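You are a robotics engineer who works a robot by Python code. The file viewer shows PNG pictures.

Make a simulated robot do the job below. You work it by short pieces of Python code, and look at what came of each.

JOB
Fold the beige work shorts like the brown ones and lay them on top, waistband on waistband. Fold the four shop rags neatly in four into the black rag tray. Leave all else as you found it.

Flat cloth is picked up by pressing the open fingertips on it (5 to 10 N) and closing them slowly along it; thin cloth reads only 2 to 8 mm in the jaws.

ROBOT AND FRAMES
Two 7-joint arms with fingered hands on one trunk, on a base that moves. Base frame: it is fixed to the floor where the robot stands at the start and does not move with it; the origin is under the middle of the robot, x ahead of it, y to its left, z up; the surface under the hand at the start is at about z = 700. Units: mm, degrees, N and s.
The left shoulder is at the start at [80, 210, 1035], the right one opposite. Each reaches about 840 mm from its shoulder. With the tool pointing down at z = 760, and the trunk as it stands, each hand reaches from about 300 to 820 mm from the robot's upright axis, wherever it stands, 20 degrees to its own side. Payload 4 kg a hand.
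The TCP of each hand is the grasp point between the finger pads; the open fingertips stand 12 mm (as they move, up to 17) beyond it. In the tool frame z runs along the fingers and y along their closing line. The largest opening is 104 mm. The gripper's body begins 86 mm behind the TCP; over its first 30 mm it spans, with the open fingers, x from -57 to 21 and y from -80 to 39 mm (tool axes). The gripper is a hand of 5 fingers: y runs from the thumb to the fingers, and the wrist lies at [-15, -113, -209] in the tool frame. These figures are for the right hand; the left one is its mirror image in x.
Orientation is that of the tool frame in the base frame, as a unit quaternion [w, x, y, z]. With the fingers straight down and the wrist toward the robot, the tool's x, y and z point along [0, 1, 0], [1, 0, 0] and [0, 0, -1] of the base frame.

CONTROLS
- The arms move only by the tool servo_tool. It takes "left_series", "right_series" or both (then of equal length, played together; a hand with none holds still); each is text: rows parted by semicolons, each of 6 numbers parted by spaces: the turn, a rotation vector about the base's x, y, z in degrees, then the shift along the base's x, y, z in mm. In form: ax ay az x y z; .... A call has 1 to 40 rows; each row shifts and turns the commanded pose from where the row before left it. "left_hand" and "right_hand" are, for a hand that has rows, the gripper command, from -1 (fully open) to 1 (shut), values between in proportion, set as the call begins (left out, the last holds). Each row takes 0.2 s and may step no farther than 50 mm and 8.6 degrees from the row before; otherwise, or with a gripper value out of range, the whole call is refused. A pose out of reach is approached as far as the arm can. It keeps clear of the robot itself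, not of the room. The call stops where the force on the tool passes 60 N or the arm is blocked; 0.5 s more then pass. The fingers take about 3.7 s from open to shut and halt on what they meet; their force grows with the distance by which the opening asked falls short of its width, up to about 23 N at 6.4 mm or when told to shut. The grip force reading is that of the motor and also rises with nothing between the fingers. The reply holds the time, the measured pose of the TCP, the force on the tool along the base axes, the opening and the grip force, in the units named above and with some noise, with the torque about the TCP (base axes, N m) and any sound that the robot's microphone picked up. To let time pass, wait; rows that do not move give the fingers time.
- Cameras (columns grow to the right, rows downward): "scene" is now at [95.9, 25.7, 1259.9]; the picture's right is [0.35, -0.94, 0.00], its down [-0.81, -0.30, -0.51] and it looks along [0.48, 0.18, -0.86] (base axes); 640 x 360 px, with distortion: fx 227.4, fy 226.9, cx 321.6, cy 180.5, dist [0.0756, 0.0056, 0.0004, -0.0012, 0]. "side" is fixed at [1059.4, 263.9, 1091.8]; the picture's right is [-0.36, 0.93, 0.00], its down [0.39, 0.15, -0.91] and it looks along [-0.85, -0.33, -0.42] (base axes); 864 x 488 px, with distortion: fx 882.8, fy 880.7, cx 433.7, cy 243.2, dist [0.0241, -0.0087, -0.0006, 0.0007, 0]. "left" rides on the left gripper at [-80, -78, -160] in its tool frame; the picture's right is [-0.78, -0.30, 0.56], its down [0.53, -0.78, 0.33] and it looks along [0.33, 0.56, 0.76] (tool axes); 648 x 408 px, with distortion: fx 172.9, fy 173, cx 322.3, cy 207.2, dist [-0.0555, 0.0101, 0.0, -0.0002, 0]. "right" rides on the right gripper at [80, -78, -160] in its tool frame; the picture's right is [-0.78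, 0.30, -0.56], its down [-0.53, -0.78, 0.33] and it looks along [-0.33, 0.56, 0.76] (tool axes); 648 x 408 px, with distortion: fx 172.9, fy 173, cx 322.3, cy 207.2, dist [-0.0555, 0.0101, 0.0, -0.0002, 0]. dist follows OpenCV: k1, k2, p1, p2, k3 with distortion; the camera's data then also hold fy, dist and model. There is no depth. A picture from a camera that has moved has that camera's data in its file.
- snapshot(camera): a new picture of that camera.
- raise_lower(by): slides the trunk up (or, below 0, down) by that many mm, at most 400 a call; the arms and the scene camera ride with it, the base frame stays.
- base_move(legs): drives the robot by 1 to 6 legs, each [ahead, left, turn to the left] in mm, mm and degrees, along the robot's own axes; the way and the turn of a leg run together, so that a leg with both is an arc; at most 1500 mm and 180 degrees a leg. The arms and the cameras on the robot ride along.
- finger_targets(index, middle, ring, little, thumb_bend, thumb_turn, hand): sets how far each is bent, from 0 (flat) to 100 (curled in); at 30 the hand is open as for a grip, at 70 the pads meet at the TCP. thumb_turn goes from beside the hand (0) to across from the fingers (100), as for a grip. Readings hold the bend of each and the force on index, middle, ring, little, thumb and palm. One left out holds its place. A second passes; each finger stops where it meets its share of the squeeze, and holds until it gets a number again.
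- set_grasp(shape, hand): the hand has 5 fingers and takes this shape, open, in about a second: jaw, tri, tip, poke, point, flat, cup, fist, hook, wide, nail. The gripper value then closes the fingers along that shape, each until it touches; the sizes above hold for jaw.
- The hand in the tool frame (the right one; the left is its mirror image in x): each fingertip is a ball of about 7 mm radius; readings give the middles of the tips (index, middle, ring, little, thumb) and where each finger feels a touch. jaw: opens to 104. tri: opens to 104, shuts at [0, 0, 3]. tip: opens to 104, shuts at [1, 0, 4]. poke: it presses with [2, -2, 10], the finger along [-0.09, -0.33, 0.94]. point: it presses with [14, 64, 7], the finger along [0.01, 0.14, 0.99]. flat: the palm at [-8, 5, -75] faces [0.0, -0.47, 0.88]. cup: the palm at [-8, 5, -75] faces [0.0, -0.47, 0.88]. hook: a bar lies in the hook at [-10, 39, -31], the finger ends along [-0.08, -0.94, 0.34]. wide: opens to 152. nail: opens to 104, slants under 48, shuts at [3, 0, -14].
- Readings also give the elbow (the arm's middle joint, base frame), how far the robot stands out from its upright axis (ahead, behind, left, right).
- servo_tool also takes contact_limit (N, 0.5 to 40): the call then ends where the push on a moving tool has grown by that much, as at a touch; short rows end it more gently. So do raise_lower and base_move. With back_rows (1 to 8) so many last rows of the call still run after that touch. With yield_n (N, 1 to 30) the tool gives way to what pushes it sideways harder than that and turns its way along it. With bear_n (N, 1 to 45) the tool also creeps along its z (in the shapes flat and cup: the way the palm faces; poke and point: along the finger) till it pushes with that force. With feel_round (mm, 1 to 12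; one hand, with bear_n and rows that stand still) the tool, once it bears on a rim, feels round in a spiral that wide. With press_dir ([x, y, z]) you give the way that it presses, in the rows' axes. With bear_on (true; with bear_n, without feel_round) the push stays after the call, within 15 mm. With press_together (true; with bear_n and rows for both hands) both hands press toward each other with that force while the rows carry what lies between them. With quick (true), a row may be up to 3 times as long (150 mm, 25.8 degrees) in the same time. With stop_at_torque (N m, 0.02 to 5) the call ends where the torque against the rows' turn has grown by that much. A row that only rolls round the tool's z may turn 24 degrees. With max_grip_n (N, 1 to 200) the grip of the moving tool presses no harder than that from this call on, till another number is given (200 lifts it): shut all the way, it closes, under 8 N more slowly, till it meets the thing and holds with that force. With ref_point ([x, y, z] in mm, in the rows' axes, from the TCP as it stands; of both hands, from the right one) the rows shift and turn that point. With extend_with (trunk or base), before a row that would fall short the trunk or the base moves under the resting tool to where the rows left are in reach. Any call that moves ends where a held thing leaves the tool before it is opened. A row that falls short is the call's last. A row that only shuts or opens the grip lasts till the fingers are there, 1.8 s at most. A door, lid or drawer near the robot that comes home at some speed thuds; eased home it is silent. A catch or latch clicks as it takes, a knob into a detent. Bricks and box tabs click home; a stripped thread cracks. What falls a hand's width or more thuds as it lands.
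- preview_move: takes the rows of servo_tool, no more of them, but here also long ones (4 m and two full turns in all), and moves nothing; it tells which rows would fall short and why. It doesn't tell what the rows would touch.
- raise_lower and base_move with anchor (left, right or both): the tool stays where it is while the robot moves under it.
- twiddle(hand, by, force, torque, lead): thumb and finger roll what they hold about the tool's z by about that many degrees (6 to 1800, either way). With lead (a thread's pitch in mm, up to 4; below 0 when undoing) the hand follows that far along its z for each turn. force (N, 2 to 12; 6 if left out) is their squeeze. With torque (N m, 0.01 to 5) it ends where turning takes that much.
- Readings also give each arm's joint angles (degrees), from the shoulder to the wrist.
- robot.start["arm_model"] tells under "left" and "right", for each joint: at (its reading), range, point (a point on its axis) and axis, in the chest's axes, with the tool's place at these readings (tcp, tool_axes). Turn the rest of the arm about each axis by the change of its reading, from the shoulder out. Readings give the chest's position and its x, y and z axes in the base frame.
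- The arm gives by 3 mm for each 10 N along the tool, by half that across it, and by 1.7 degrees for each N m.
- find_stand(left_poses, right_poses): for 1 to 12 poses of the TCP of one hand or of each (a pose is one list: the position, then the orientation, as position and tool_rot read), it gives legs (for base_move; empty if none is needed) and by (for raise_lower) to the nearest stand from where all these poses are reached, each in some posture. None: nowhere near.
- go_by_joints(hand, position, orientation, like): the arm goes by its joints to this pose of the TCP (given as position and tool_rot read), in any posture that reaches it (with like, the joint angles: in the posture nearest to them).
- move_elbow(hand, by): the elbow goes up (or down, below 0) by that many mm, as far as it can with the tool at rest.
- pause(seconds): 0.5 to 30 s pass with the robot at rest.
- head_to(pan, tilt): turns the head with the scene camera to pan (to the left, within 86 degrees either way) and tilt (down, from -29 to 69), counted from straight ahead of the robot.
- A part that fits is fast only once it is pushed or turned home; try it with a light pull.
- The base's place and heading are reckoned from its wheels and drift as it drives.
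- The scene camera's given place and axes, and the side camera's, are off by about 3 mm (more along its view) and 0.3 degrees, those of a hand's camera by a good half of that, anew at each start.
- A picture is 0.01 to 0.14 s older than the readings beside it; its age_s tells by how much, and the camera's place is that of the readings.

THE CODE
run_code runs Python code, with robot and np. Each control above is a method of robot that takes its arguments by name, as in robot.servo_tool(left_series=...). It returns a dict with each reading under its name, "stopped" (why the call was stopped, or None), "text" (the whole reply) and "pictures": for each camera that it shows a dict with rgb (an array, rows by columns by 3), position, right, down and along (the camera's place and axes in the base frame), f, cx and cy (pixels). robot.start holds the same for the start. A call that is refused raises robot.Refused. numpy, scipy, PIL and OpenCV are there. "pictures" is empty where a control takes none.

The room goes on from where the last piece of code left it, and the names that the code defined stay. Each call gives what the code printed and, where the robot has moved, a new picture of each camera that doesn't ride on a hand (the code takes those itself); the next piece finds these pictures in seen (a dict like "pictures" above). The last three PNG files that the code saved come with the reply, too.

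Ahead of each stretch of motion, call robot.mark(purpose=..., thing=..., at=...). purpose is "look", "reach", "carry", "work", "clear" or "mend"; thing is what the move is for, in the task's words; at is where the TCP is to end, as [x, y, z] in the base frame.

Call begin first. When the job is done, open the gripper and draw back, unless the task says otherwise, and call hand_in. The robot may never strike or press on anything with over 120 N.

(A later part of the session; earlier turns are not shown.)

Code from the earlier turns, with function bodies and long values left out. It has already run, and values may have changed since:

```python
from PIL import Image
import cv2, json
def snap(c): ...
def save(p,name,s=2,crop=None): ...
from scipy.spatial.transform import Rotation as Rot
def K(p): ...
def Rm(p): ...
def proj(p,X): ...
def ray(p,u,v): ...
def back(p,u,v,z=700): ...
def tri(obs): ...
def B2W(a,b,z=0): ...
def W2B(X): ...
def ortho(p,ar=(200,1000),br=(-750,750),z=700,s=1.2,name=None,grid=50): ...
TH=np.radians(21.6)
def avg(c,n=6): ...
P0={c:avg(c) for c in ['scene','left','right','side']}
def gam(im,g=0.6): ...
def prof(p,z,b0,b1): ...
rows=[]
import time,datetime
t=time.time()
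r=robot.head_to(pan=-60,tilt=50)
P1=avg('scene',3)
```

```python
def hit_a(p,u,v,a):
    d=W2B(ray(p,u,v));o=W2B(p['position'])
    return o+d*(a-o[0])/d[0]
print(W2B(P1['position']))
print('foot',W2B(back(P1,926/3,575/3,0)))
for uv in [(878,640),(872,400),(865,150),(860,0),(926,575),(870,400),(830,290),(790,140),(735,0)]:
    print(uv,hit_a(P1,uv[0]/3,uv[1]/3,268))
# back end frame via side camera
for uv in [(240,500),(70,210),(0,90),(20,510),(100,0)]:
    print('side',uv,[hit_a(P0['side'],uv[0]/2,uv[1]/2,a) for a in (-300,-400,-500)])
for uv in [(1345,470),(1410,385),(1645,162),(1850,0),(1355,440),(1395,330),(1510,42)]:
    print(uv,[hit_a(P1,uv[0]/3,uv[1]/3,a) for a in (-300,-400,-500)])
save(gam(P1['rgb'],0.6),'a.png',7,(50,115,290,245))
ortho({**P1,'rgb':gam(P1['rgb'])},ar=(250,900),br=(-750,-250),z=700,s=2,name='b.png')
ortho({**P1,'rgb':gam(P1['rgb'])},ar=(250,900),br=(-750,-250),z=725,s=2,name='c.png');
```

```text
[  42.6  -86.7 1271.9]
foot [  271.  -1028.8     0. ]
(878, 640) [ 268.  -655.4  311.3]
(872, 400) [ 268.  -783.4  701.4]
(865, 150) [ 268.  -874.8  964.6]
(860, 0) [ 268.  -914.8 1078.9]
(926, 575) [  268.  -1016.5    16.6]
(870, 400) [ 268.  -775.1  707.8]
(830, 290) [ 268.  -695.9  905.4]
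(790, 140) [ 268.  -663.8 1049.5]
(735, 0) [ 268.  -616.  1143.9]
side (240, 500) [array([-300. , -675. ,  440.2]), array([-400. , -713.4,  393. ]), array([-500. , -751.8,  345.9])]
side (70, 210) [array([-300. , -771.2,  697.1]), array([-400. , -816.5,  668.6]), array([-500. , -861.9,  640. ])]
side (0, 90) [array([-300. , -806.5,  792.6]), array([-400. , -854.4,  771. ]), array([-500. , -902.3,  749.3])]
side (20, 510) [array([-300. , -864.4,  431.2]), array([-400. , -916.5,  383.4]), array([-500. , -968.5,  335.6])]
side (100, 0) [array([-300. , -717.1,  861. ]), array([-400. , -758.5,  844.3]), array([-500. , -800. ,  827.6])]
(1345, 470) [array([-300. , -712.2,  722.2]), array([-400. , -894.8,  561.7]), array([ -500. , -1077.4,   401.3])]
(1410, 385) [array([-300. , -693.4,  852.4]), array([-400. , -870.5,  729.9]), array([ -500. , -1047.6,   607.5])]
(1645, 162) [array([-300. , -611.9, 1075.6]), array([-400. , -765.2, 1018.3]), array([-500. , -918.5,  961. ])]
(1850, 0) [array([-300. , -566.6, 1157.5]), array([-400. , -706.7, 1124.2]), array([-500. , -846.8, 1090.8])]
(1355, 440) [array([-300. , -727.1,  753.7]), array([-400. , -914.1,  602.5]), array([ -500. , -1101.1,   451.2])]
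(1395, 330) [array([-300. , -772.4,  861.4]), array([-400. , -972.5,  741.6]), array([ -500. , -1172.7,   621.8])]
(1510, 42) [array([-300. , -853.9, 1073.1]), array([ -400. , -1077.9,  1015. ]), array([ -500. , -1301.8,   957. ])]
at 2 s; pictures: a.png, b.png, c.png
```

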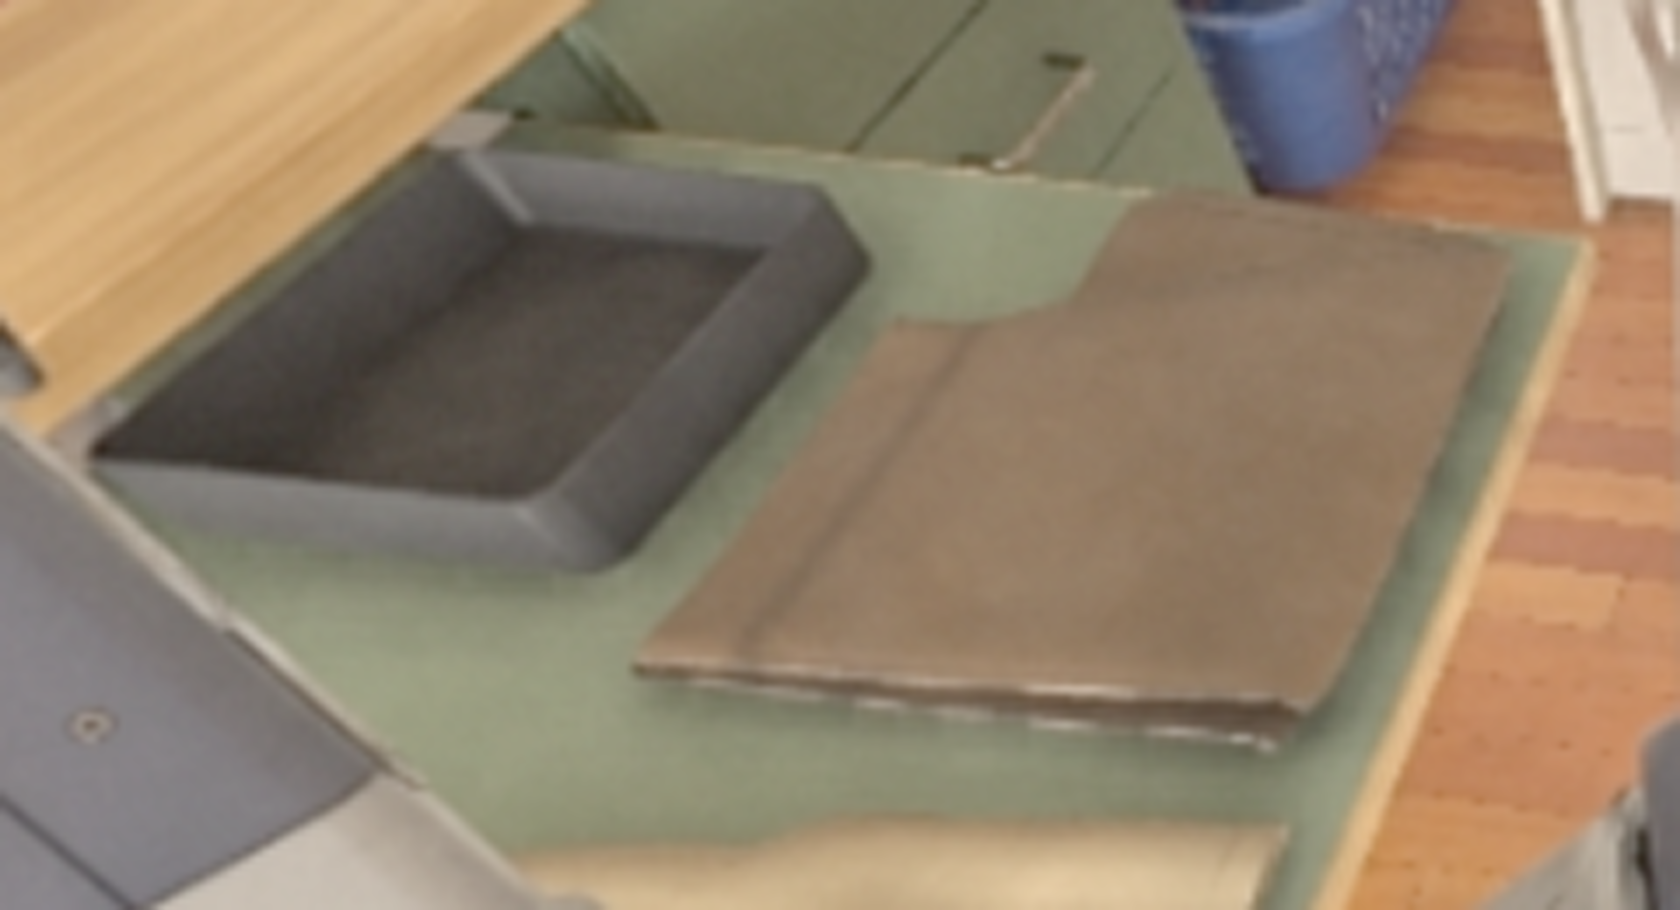

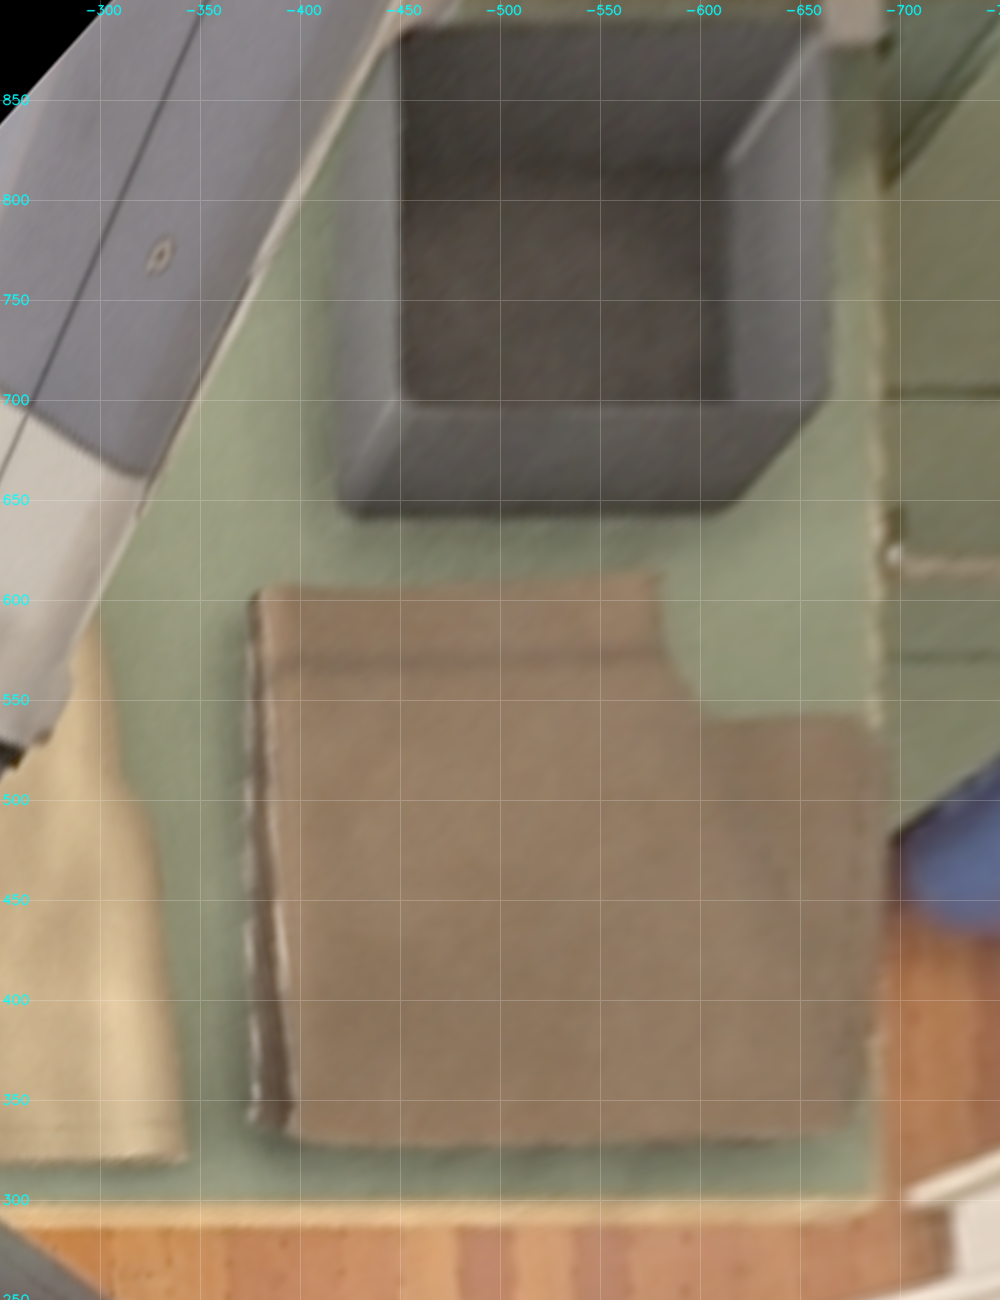

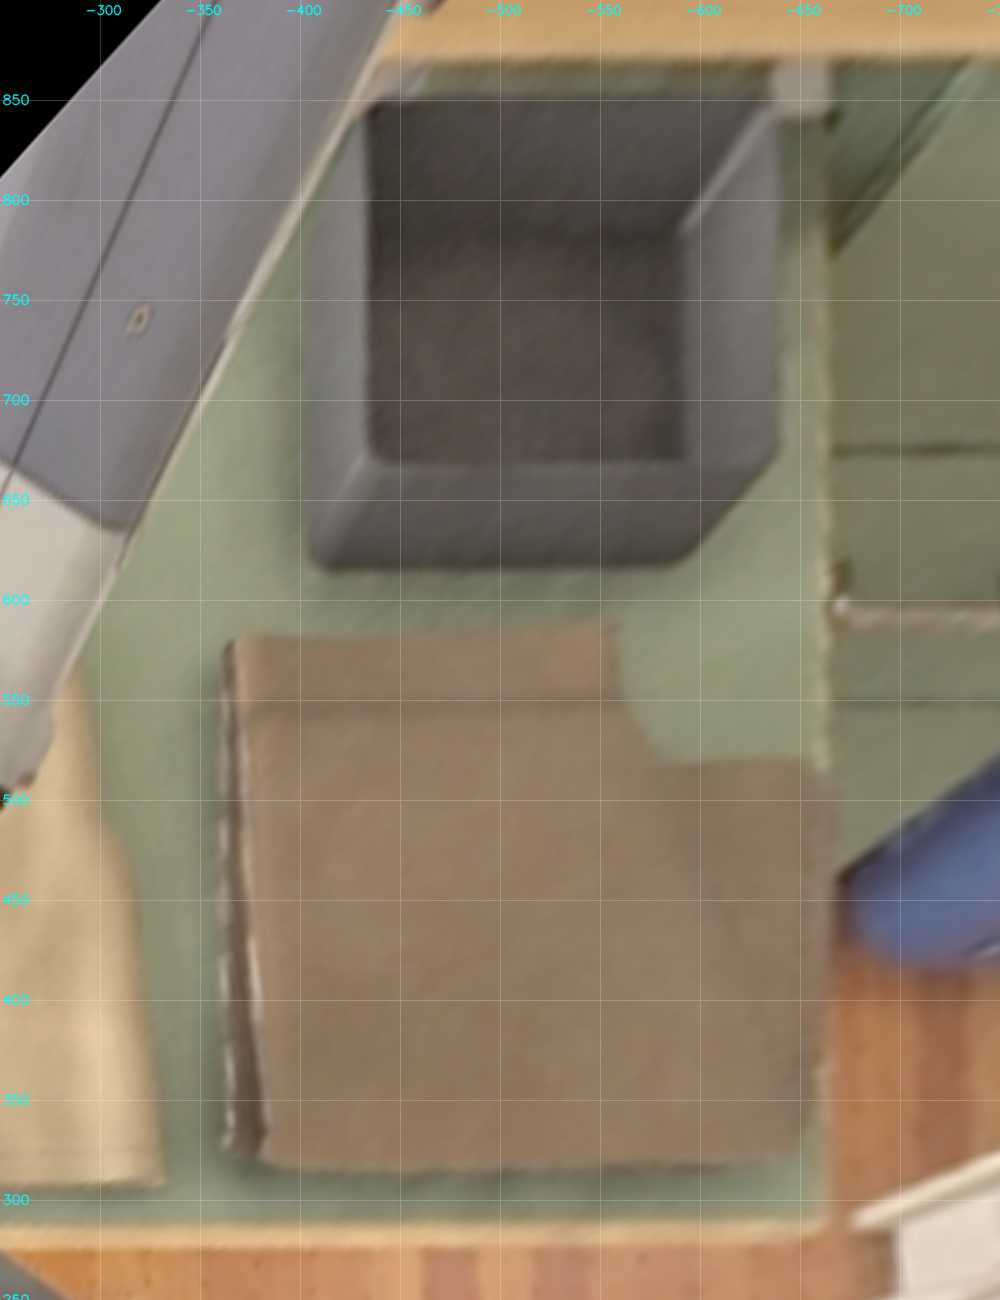

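```python
from scipy.optimize import least_squares
from scipy.spatial.transform import Slerp
from scipy.interpolate import CubicSpline, PchipInterpolator
AM=robot.start['arm_model']
RB=Rot.from_euler('z',TH)
R0=Rot.from_matrix(np.array([[0,1,0],[1,0,0],[0,0,-1.]]).T)
def ori(yaw=0,pitch=0,roll=0):
    # board frame: yaw of tool y from +a (left +); pitch>0: fingers point away from robot (+a); roll>0: fingers point to the left (+b)
    return RB*Rot.from_euler('x',roll,degrees=True)*Rot.from_euler('y',-pitch,degrees=True)*Rot.from_euler('z',yaw,degrees=True)*R0
def quat(R): q=R.as_quat(); return [q[3],q[0],q[1],q[2]]
def unq(q): return Rot.from_quat([q[1],q[2],q[3],q[0]])
def PP(a,b,z,yaw=0,pitch=0,roll=0): return (B2W(a,b,z),ori(yaw,pitch,roll))
def fk(h,q):
    m=AM[h];R=np.eye(3);t=np.zeros(3);pts=[]
    for i in range(7):
        p=np.array(m['point'][i]);ax=np.array(m['axis'][i]);ax=ax/np.linalg.norm(ax)
        pts.append(R@p+t)
        Ri=Rot.from_rotvec(ax*np.radians(q[i]-m['at'][i])).as_matrix()
        t=R@(p-Ri@p)+t;R=R@Ri
    return R@np.array(m['tcp'])+t,R@np.array(m['tool_axes']).T,np.array(pts)
def chest(stand):
    a,b,hd,z=stand
    return B2W(a,b,z),RB*Rot.from_euler('z',hd,degrees=True)
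def ik(h,pose,stand,q0=None):
    c,Rc=chest(stand);p=Rc.inv().apply(pose[0]-c);R=(Rc.inv()*pose[1]).as_matrix()
    rg=np.array(AM[h]['range'])
    if q0 is None: q0=np.array([0,45,0,90,0,-70,0.])
    q0=np.clip(q0,rg[:,0]+3,rg[:,1]-3)
    def f(q):
        t,Rt,_=fk(h,q)
        return np.r_[t-p,Rot.from_matrix(Rt@R.T).as_rotvec()*300,(q-q0)*0.01]
    s=least_squares(f,q0,bounds=(rg[:,0]+2,rg[:,1]-2))
    pts=np.array([W2B(Rc.apply(x)+c) for x in fk(h,s.x)[2]])
    return s.x,np.linalg.norm(s.fun[:6]),pts
def wrist(h,pose): return W2B(pose[0]+pose[1].apply([15 if h=='left' else -15,-113,-209]))
def show(h,pose,stand,q0=None):
    q,e,pts=ik(h,pose,stand,q0)
    print(h,W2B(pose[0]),'err %.1f'%e,'q',q.round(),'elb',pts[3].round(),'wr',pts[5].round(),'d %.0f'%np.linalg.norm(wrist(h,pose)-pts[1]))
    return q
for st in [(0,0,0,1035),(20,60,8,1035),(40,40,5,1035)]:
    print(st)
    for ps in [PP(740,165,712,70,30),PP(740,-205,720,70,30),PP(740,-205,720,45,30)]: show('right',ps,st)
    for ps in [PP(340,280,712,-70),PP(350,-100,790,-70),PP(335,-320,725,-70)]: show('left',ps,st)
X,e=tri([(P0['side'],174.5,255),(P1,50+1290/7,115+703/7),(P0['scene'],420+355/7,60+1055/7)]);print(W2B(X),e)
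X,e=tri([(P0['side'],96,427.5),(P1,50+636/7,115+662/7),(P0['right'],270+258/6,140+590/6)]);print(W2B(X),e)
```

```text
(0, 0, 0, 1035)
right [740. 165. 712.] err 17.8 q [-27.  73.  18.   4.  16. -27. -77.] elb [326. -78. 930.] wr [595.  46. 882.] d 618
right [ 740. -205.  720.] err 0.0 q [   8.   59.   11.   32.   40.  -65. -105.] elb [ 324. -242.  865.] wr [ 614. -317.  889.] d 566
right [ 740. -205.  720.] err 0.0 q [  7.  48.   6.  48.  42. -52. -79.] elb [ 284. -235.  818.] wr [ 575. -296.  866.] d 532
left [340. 280. 712.] err 0.0 q [  82.   23.  -55.  108.   62. -113.  -70.] elb [ 76. 317. 755.] wr [315. 392. 921.] d 321
left [ 350. -100.  790.] err 0.0 q [ -22.   31.  -21.  108.   27. -101.  -13.] elb [208. 164. 768.] wr [325.  12. 999.] d 319
left [ 335. -320.  725.] err 0.0 q [-51.  47. -19.  64.  15. -72.  -1.] elb [214.  52. 818.] wr [ 310. -208.  934.] d 488
(20, 60, 8, 1035)
right [740. 165. 712.] err 0.0 q [-10.  53.  -8.  42.  30. -45. -65.] elb [343. -69. 838.] wr [614.  53. 881.] d 547
right [ 740. -205.  720.] err 0.0 q [  24.   52.   11.   45.   42.  -76. -107.] elb [ 344. -196.  835.] wr [ 614. -317.  889.] d 539
right [ 740. -205.  720.] err 0.0 q [ 22.  42.  11.  58.  44. -63. -85.] elb [ 307. -179.  798.] wr [ 575. -296.  866.] d 505
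left [340. 280. 712.] err 0.0 q [  55.   14.  -43.  113.   52. -113.  -65.] elb [ 82. 334. 741.] wr [315. 392. 921.] d 296
left [ 350. -100.  790.] err 0.0 q [-36.  39. -24.  96.  25. -94.  -7.] elb [224. 203. 790.] wr [325.  12. 999.] d 372
left [ 335. -320.  725.] err 0.0 q [-67.  60. -13.  39.  13. -62.  -3.] elb [201.  64. 870.] wr [ 310. -208.  934.] d 553
(40, 40, 5, 1035)
right [740. 165. 712.] err 0.0 q [-16.  53. -10.  41.  28. -43. -61.] elb [351. -86. 840.] wr [614.  53. 881.] d 548
right [ 740. -205.  720.] err 0.0 q [  19.   48.    8.   52.   43.  -76. -103.] elb [ 341. -212.  820.] wr [ 614. -317.  889.] d 523
right [ 740. -205.  720.] err 0.0 q [ 18.  38.   8.  64.  43. -62. -80.] elb [ 302. -198.  787.] wr [ 575. -296.  866.] d 489
left [340. 280. 712.] err 0.0 q [  86.   16.  -67.  117.   58. -113.  -67.] elb [ 79. 330. 745.] wr [315. 392. 921.] d 280
left [ 350. -100.  790.] err 0.0 q [-32.  34. -25. 105.  24. -98.  -6.] elb [237. 193. 776.] wr [325.  12. 999.] d 334
left [ 335. -320.  725.] err 0.0 q [-63.  53. -18.  53.  13. -68.   2.] elb [227.  65. 840.] wr [ 310. -208.  934.] d 519
[ 323.8 -382.2  727.5] [array([3.2, 1.3]), array([ 1.1, -0.6]), array([ 0.2, -1.1])]
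[ 579.7 -371.8  720.6] [array([ 2.8, -1.6]), array([ 1.7, -0.9]), array([-0.7, -1.3])]
at 2 s; pictures: none, as the robot has not moved
```

```python
S={'r':r}
def upd(r):
    S['r']=r; return r
def cur(h):
    r=S['r']; return (np.array(r[h+'_position'],float),unq(r[h+'_tool_rot']))
def stand():
    r=S['r'];x,y,hd=r['robot x, y, heading'];p=W2B([x,y,0])
    return (p[0],p[1],hd-np.degrees(TH),r['chest position'][2])
def rep(r=None,hands=('left','right')):
    r=r or S['r']
    print('t',r['time_s'],'stopped',r['stopped'],'stand',np.array(stand()))
    for h in hands:
        print(' ',h,W2B(r[h+'_position']),'F',W2B(r[h+'_wrist_force']),'w',r[h+'_gripper_width'],'gf',r[h+'_gripper_force'],'ff',r[h+'_finger forces'],'elb',W2B(r[h+'_elbow']).round(),'q',np.round(r[h+'_joint angles']))
def leg_to(a,b,hd):
    a0,b0,h0,_=stand();d=np.array([a-a0,b-b0]);dt=np.radians(hd-h0)
    c,s=np.cos(np.radians(h0)),np.sin(np.radians(h0));d=np.array([c*d[0]+s*d[1],-s*d[0]+c*d[1]])
    if abs(dt)>1e-3:
        M=np.array([[np.sin(dt),-(1-np.cos(dt))],[1-np.cos(dt),np.sin(dt)]])/dt
        d=np.linalg.solve(M,d)
    return [float(d[0]),float(d[1]),float(hd-h0)]
print(r.keys())
robot.mark(purpose='reach',thing='beige work shorts',at=B2W(340,280,760).round().tolist())
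upd(robot.head_to(pan=-8,tilt=59))
upd(robot.raise_lower(by=75))
upd(robot.base_move(legs=[leg_to(20,55,8)]));rep()
P2={c:avg(c,4) for c in ['scene','left','right']}
ortho(P2['scene'],ar=(250,900),br=(-700,700),name='a.png');ortho(P2['left'],ar=(250,900),br=(100,700),s=2,name='b.png');ortho(P2['right'],ar=(250,900),br=(-200,700),s=1.6,name='c.png');
```

```text
dict_keys(['stopped', 'text', 'time_s', 'left_position', 'left_tool_rot', 'left_wrist_force', 'left_torque', 'left_gripper_width', 'left_gripper_force', 'left_shape', 'left_bend', 'left_finger forces', 'left_fingertips', 'left_joint angles', 'left_elbow', 'right_position', 'right_tool_rot', 'right_wrist_force', 'right_torque', 'right_gripper_width', 'right_gripper_force', 'right_shape', 'right_bend', 'right_finger forces', 'right_fingertips', 'right_joint angles', 'right_elbow', 'trunk travel left (down, up)', 'robot x, y, heading', 'stands out', 'chest position', 'chest axes', 'head pan, tilt', 'pictures'])
t 7.0 stopped None stand [  17.5   54.3    8.7 1109.8]
  left [374.8 466.6 889.5] F [0.1 1.1 1.4] w 103.7 gf 0.0 ff [0.1, 0.0, 0.1, 0.0, 0.0, 0.0] elb [ 52. 470. 881.] q [ 81.  43. -55. 119.  47. -98.   4.]
  right [602.1  91.5 997.2] F [-1.1  0.2 -0.7] w 103.7 gf 0.1 ff [0.0, 0.1, 0.0, 0.1, 0.0, 0.1] elb [285.  87. 990.] q [-44.  70.  37.  83. -45. -98.  -8.]
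at 7 s; pictures: scene, side, a.png, b.png, c.png
```

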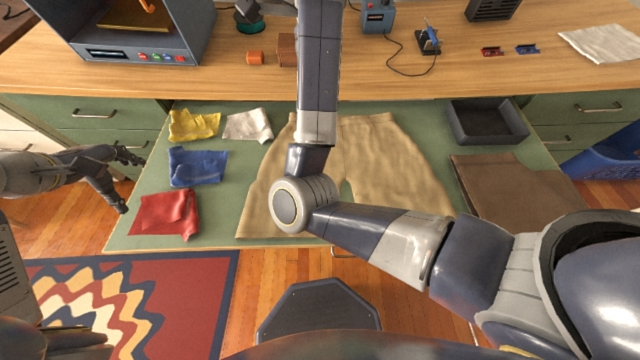

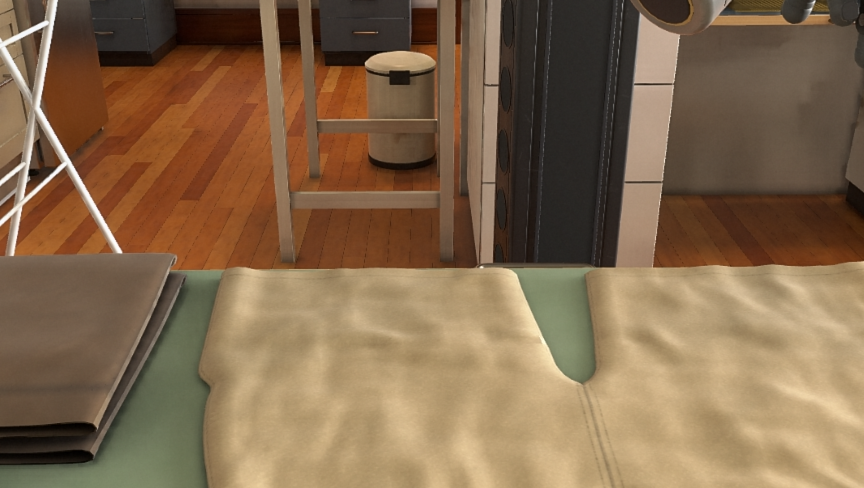

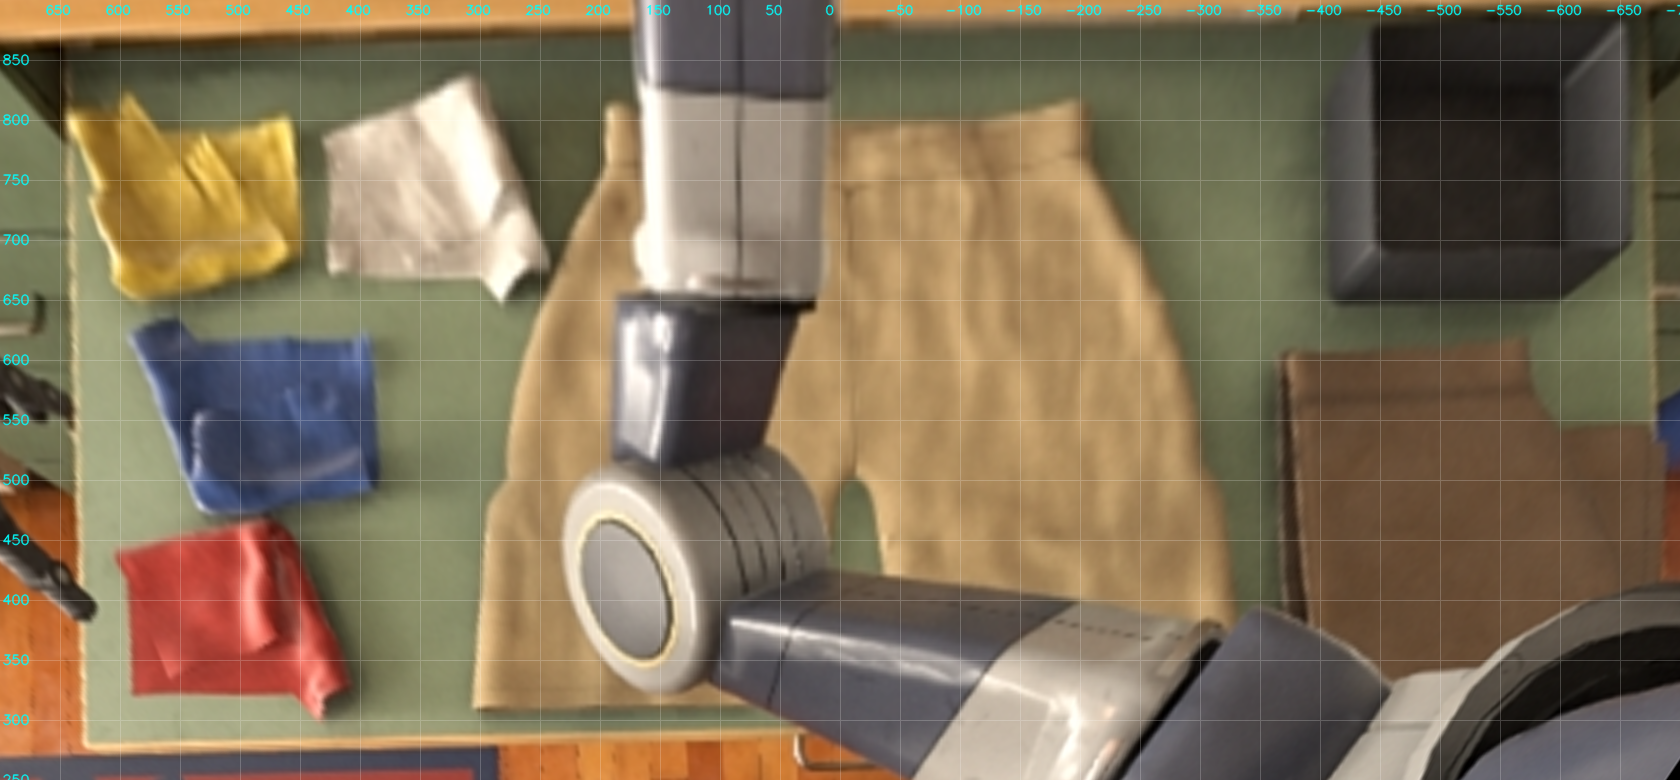

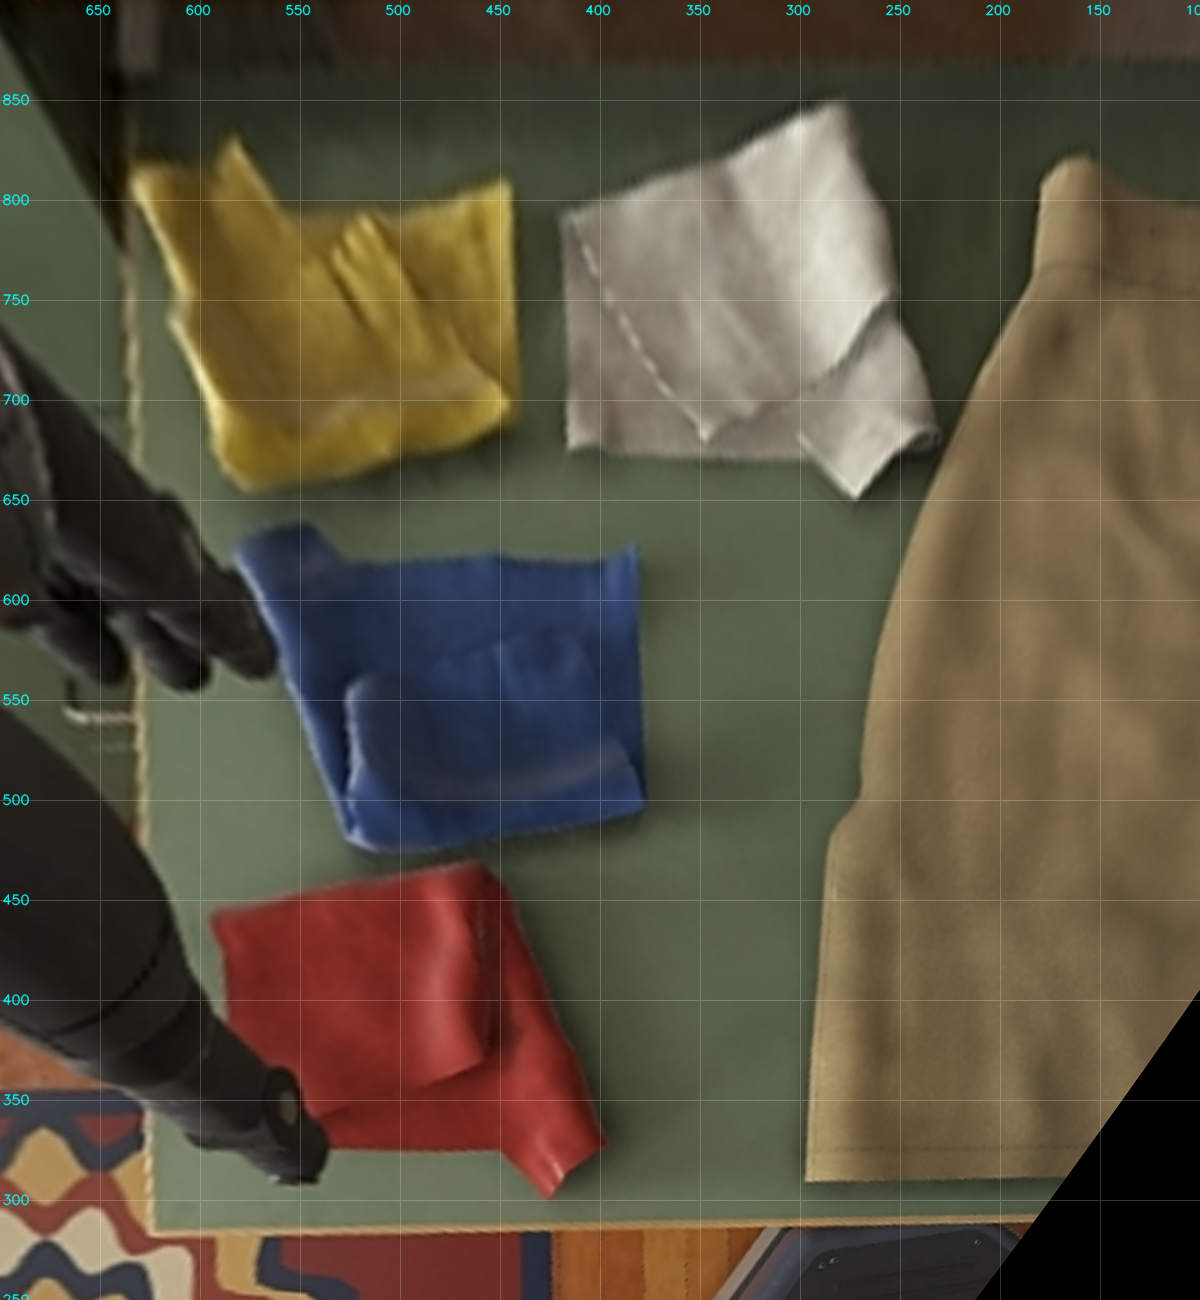

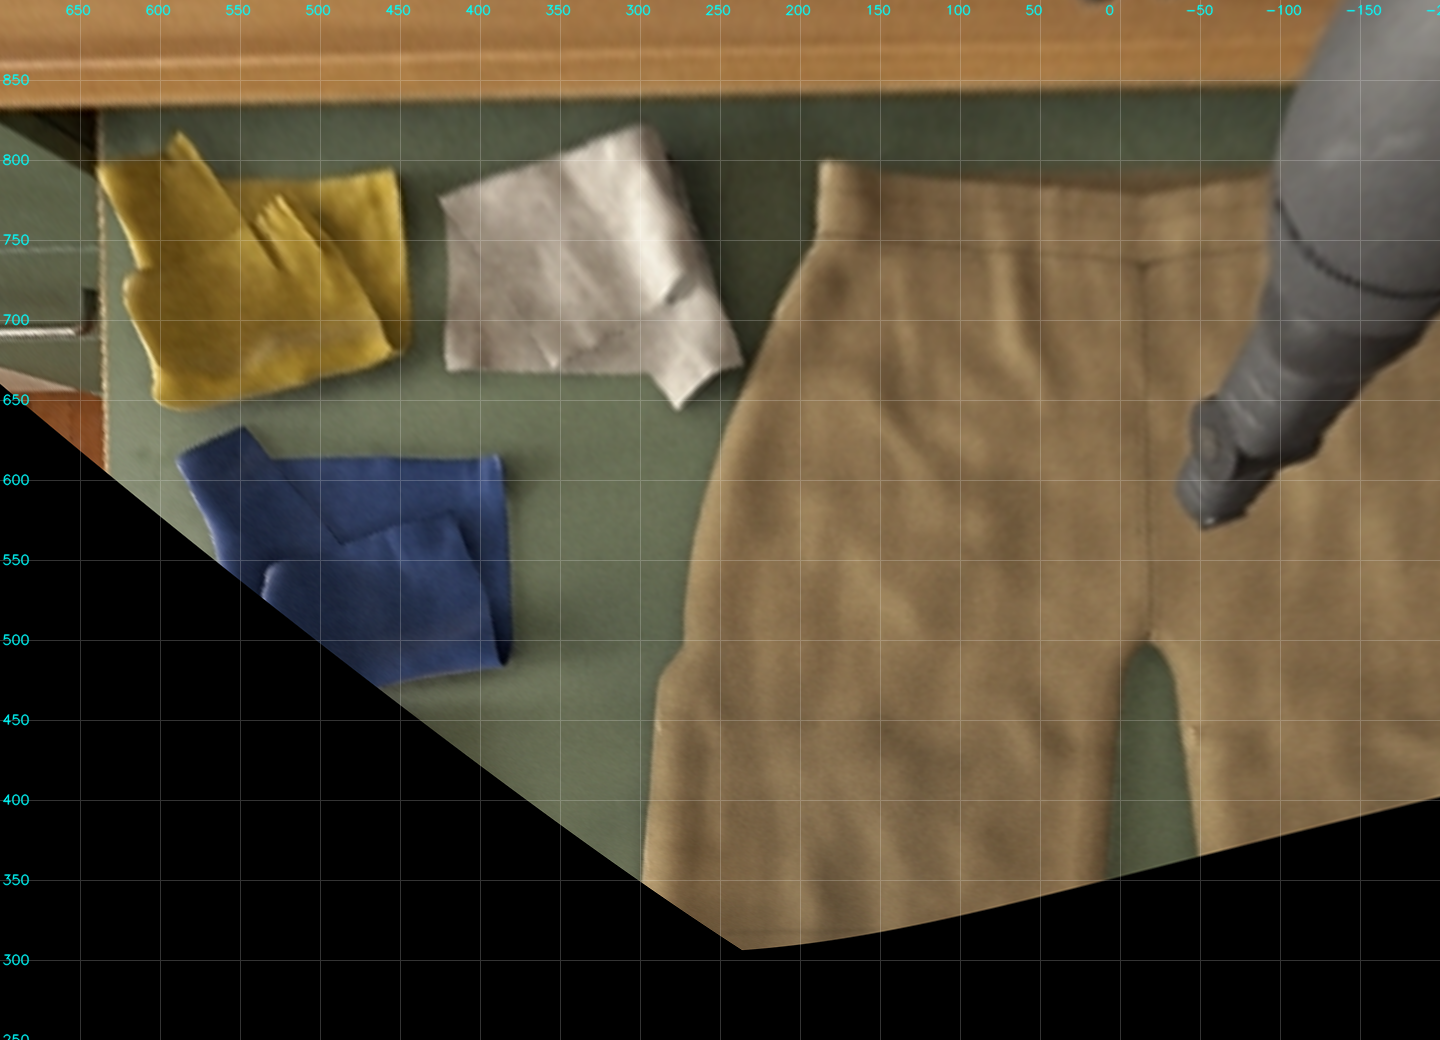

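```python
CAL={'th':22.45,'o':np.zeros(3)}
def RBf(c=None): return Rot.from_euler('z',(c or CAL)['th'],degrees=True)
def B2W(a,b,z=0): return RBf().apply([a,b,z])+CAL['o']
def W2B(X): return RBf().inv().apply(np.array(X,float)-CAL['o'])
def V2B(X): return RBf().inv().apply(np.array(X,float))
def toB(p,cal=None):
    cal=cal or CAL; Ri=RBf(cal).inv(); q=dict(p)
    q['position']=Ri.apply(np.array(p['position'],float)-cal['o'])
    for k in ('right','down','along'): q[k]=Ri.apply(np.array(p[k],float))
    q['raw']=p; return q
CAL0={'th':21.6,'o':np.zeros(3)}
def pic(c,n=4):
    p=avg(c,n); return toB(p,CAL0 if c=='side' else None)
def ortho(p,ar=(250,900),br=(-700,700),z=700,s=1.2,name=None,grid=50,g=None,marks=()):
    aa=np.arange(ar[1],ar[0],-1/s);bb=np.arange(br[1],br[0],-1/s)
    A,Bb=np.meshgrid(aa,bb,indexing='ij')
    X=np.stack([A,Bb,np.full_like(A,z)],-1)
    uv=np.nan_to_num(proj(p,X.reshape(-1,3)),nan=-100).reshape(A.shape+(2,)).astype(np.float32)
    im=cv2.remap(p['rgb'] if g is None else gam(p['rgb'],g),uv[...,0],uv[...,1],cv2.INTER_CUBIC)
    if grid:
        ov=im.copy()
        As=range(int(np.ceil(ar[0]/grid))*grid,int(ar[1]),grid);Bs=range(int(np.ceil(br[0]/grid))*grid,int(br[1]),grid)
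        for a in As:
            r=int(round((ar[1]-a)*s));cv2.line(ov,(0,r),(im.shape[1],r),(255,255,255),1)
        for b in Bs:
            c=int(round((br[1]-b)*s));cv2.line(ov,(c,0),(c,im.shape[0]),(255,255,255),1)
        im=cv2.addWeighted(im,0.82,ov,0.18,0)
        for a in As:
            r=int(round((ar[1]-a)*s));cv2.putText(im,str(a),(2,r+4),0,0.45,(0,255,255),1,cv2.LINE_AA)
        for b in Bs:
            c=int(round((br[1]-b)*s));cv2.putText(im,str(b),(c-15,14),0,0.42,(0,255,255),1,cv2.LINE_AA)
    for m in marks:
        cv2.circle(im,(int(round((br[1]-m[1])*s)),int(round((ar[1]-m[0])*s))),4,(255,0,255),1,cv2.LINE_AA)
    if name: Image.fromarray(im).save(name)
    return im
# poses are now kept in the board frame
def ori(yaw=0,pitch=0,roll=0):
    return Rot.from_euler('x',roll,degrees=True)*Rot.from_euler('y',-pitch,degrees=True)*Rot.from_euler('z',yaw,degrees=True)*R0
def PP(a,b,z,yaw=0,pitch=0,roll=0): return (np.array([a,b,z],float),ori(yaw,pitch,roll))
def cur(h):
    r=S['r']; return (W2B(r[h+'_position']),RBf().inv()*unq(r[h+'_tool_rot']))
def stand():
    r=S['r'];x,y,hd=r['robot x, y, heading'];p=W2B([x,y,0])
    return (p[0],p[1],hd-CAL['th'],r['chest position'][2])
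def chest(st): return np.array([st[0],st[1],st[3]],float),Rot.from_euler('z',st[2],degrees=True)
def ik(h,pose,stand,q0=None):
    c,Rc=chest(stand);p=Rc.inv().apply(pose[0]-c);R=(Rc.inv()*pose[1]).as_matrix()
    rg=np.array(AM[h]['range'])
    if q0 is None: q0=np.array([0,45,0,90,0,-70,0.])
    q0=np.clip(q0,rg[:,0]+3,rg[:,1]-3)
    def f(q):
        t,Rt,_=fk(h,q)
        return np.r_[t-p,Rot.from_matrix(Rt@R.T).as_rotvec()*300,(q-q0)*0.01]
    s=least_squares(f,q0,bounds=(rg[:,0]+2,rg[:,1]-2))
    return s.x,np.linalg.norm(s.fun[:6]),Rc.apply(fk(h,s.x)[2])+c
def wrist(h,pose): return pose[0]+pose[1].apply([15 if h=='left' else -15,-113,-209])
def show(h,pose,stand,q0=None):
    q,e,pts=ik(h,pose,stand,q0)
    print(h,pose[0],'err %.1f'%e,'q',q.round(),'elb',pts[3].round(),'wr',pts[5].round(),'d %.0f'%np.linalg.norm(wrist(h,pose)-pts[1]))
    return q
def rep(r=None,hands=('left','right')):
    r=r or S['r']
    print('t',r['time_s'],'stopped',r['stopped'],'stand',np.array(stand()),'clock',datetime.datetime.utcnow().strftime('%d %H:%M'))
    for h in hands:
        print(' ',h,W2B(r[h+'_position']),'F',V2B(r[h+'_wrist_force']),'w',r[h+'_gripper_width'],'gf',r[h+'_gripper_force'],'ff',r[h+'_finger forces'],'elb',W2B(r[h+'_elbow']).round(),'q',np.round(r[h+'_joint angles']))
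def mark(purpose,thing,p): robot.mark(purpose=purpose,thing=thing,at=B2W(*p[:3]).round().tolist())
def path(start,wps,step=35,dstep=7,n=None,ease=True):
    """smooth pose path through waypoints; returns list of poses (without the start)"""
    ps=[start]+list(wps)
    d=[max(np.linalg.norm(b[0]-a[0])/step,np.degrees((b[1]*a[1].inv()).magnitude())/dstep,1e-3) for a,b in zip(ps[:-1],ps[1:])]
    t=np.r_[0,np.cumsum(d)]
    if n is None: n=max(1,int(np.ceil(t[-1]*(1.15 if ease else 1))))
    u=np.arange(1,n+1)/n
    if ease and n>3: u=0.75*u+0.25*(3*u**2-2*u**3)
    tt=np.clip(u*t[-1],0,t[-1])
    pos=PchipInterpolator(t,np.array([p[0] for p in ps]))(tt)
    rs=Slerp(t,Rot.concatenate([p[1] for p in ps]))(tt)
    return [(pos[i],rs[i]) for i in range(n)]
def rows(start,poses):
    out=[];p=start
    for q in poses:
        rv=RBf().apply((q[1]*p[1].inv()).as_rotvec(degrees=True));d=RBf().apply(q[0]-p[0])
        out.append(' '.join('%.3f'%x for x in np.r_[rv,d]));p=q
    return '; '.join(out)
def plan(L=None,R=None,step=35,dstep=7,n=None,ease=True):
    W={h:w for h,w in (('left',L),('right',R)) if w}
    if n is None: n=max(len(path(cur(h),w,step,dstep,None,ease)) for h,w in W.items())
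    while True:
        out={h:path(cur(h),w,step,dstep,n,ease) for h,w in W.items()}
        ok=all(np.linalg.norm(b[0]-a[0])<49 and np.degrees((b[1]*a[1].inv()).magnitude())<8.5 for h in out for a,b in zip([cur(h)]+out[h][:-1],out[h]))
        if ok: return out
        n+=1
def prev(L=None,R=None,**kw):
    pl=plan(L,R,**kw)
    r=robot.preview_move(**{h+'_series':rows(cur(h),pl[h][:40]) for h in pl});print(len(next(iter(pl.values()))),'rows:',r['text'][:900]);return r
def G(w): return float(np.clip(1-w/52.,-1,1))
def play(pl,lg=None,rg=None,quiet=False,**kw):
    n=len(next(iter(pl.values())));st={h:cur(h) for h in pl}
    for i in range(0,n,40):
        a={h+'_series':rows(st[h],pl[h][i:i+40]) for h in pl}
        if lg is not None: a['left_hand']=lg
        if rg is not None: a['right_hand']=rg
        r=upd(robot.servo_tool(**a,**kw))
        if r['stopped']: break
        st={h:pl[h][min(i+40,n)-1] for h in pl}
    if not quiet: rep(hands=tuple(pl))
    for h in pl:
        e=np.linalg.norm(cur(h)[0]-pl[h][-1][0]);ea=np.degrees((cur(h)[1]*pl[h][-1][1].inv()).magnitude())
        if (e>4 or ea>2) and not quiet: print('  off target',h,round(e,1),round(ea,1))
    return r
def go(L=None,R=None,lg=None,rg=None,step=35,dstep=7,n=None,ease=True,**kw):
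    return play(plan(L,R,step,dstep,n,ease),lg,rg,**kw)
Q2={c:toB(P2[c]) for c in P2}
Q0={c:toB(P0[c],CAL0) for c in P0};Q1=toB(P1,CAL0)
Image.fromarray(np.vstack([ortho(Q0['scene']),ortho(Q2['scene'])])).save('a.png')
Image.fromarray(np.hstack([ortho(Q2[c],ar=(680,830),br=(120,260),z=708,s=4,grid=20) for c in ('left','right','scene')])).save('b.png')
Image.fromarray(np.hstack([ortho(Q2[c],ar=(270,420),br=(220,360),z=705,s=4,grid=20) for c in ('left','right','scene')])).save('c.png')
```

```text
at 7 s; pictures: a.png, b.png, c.png
```

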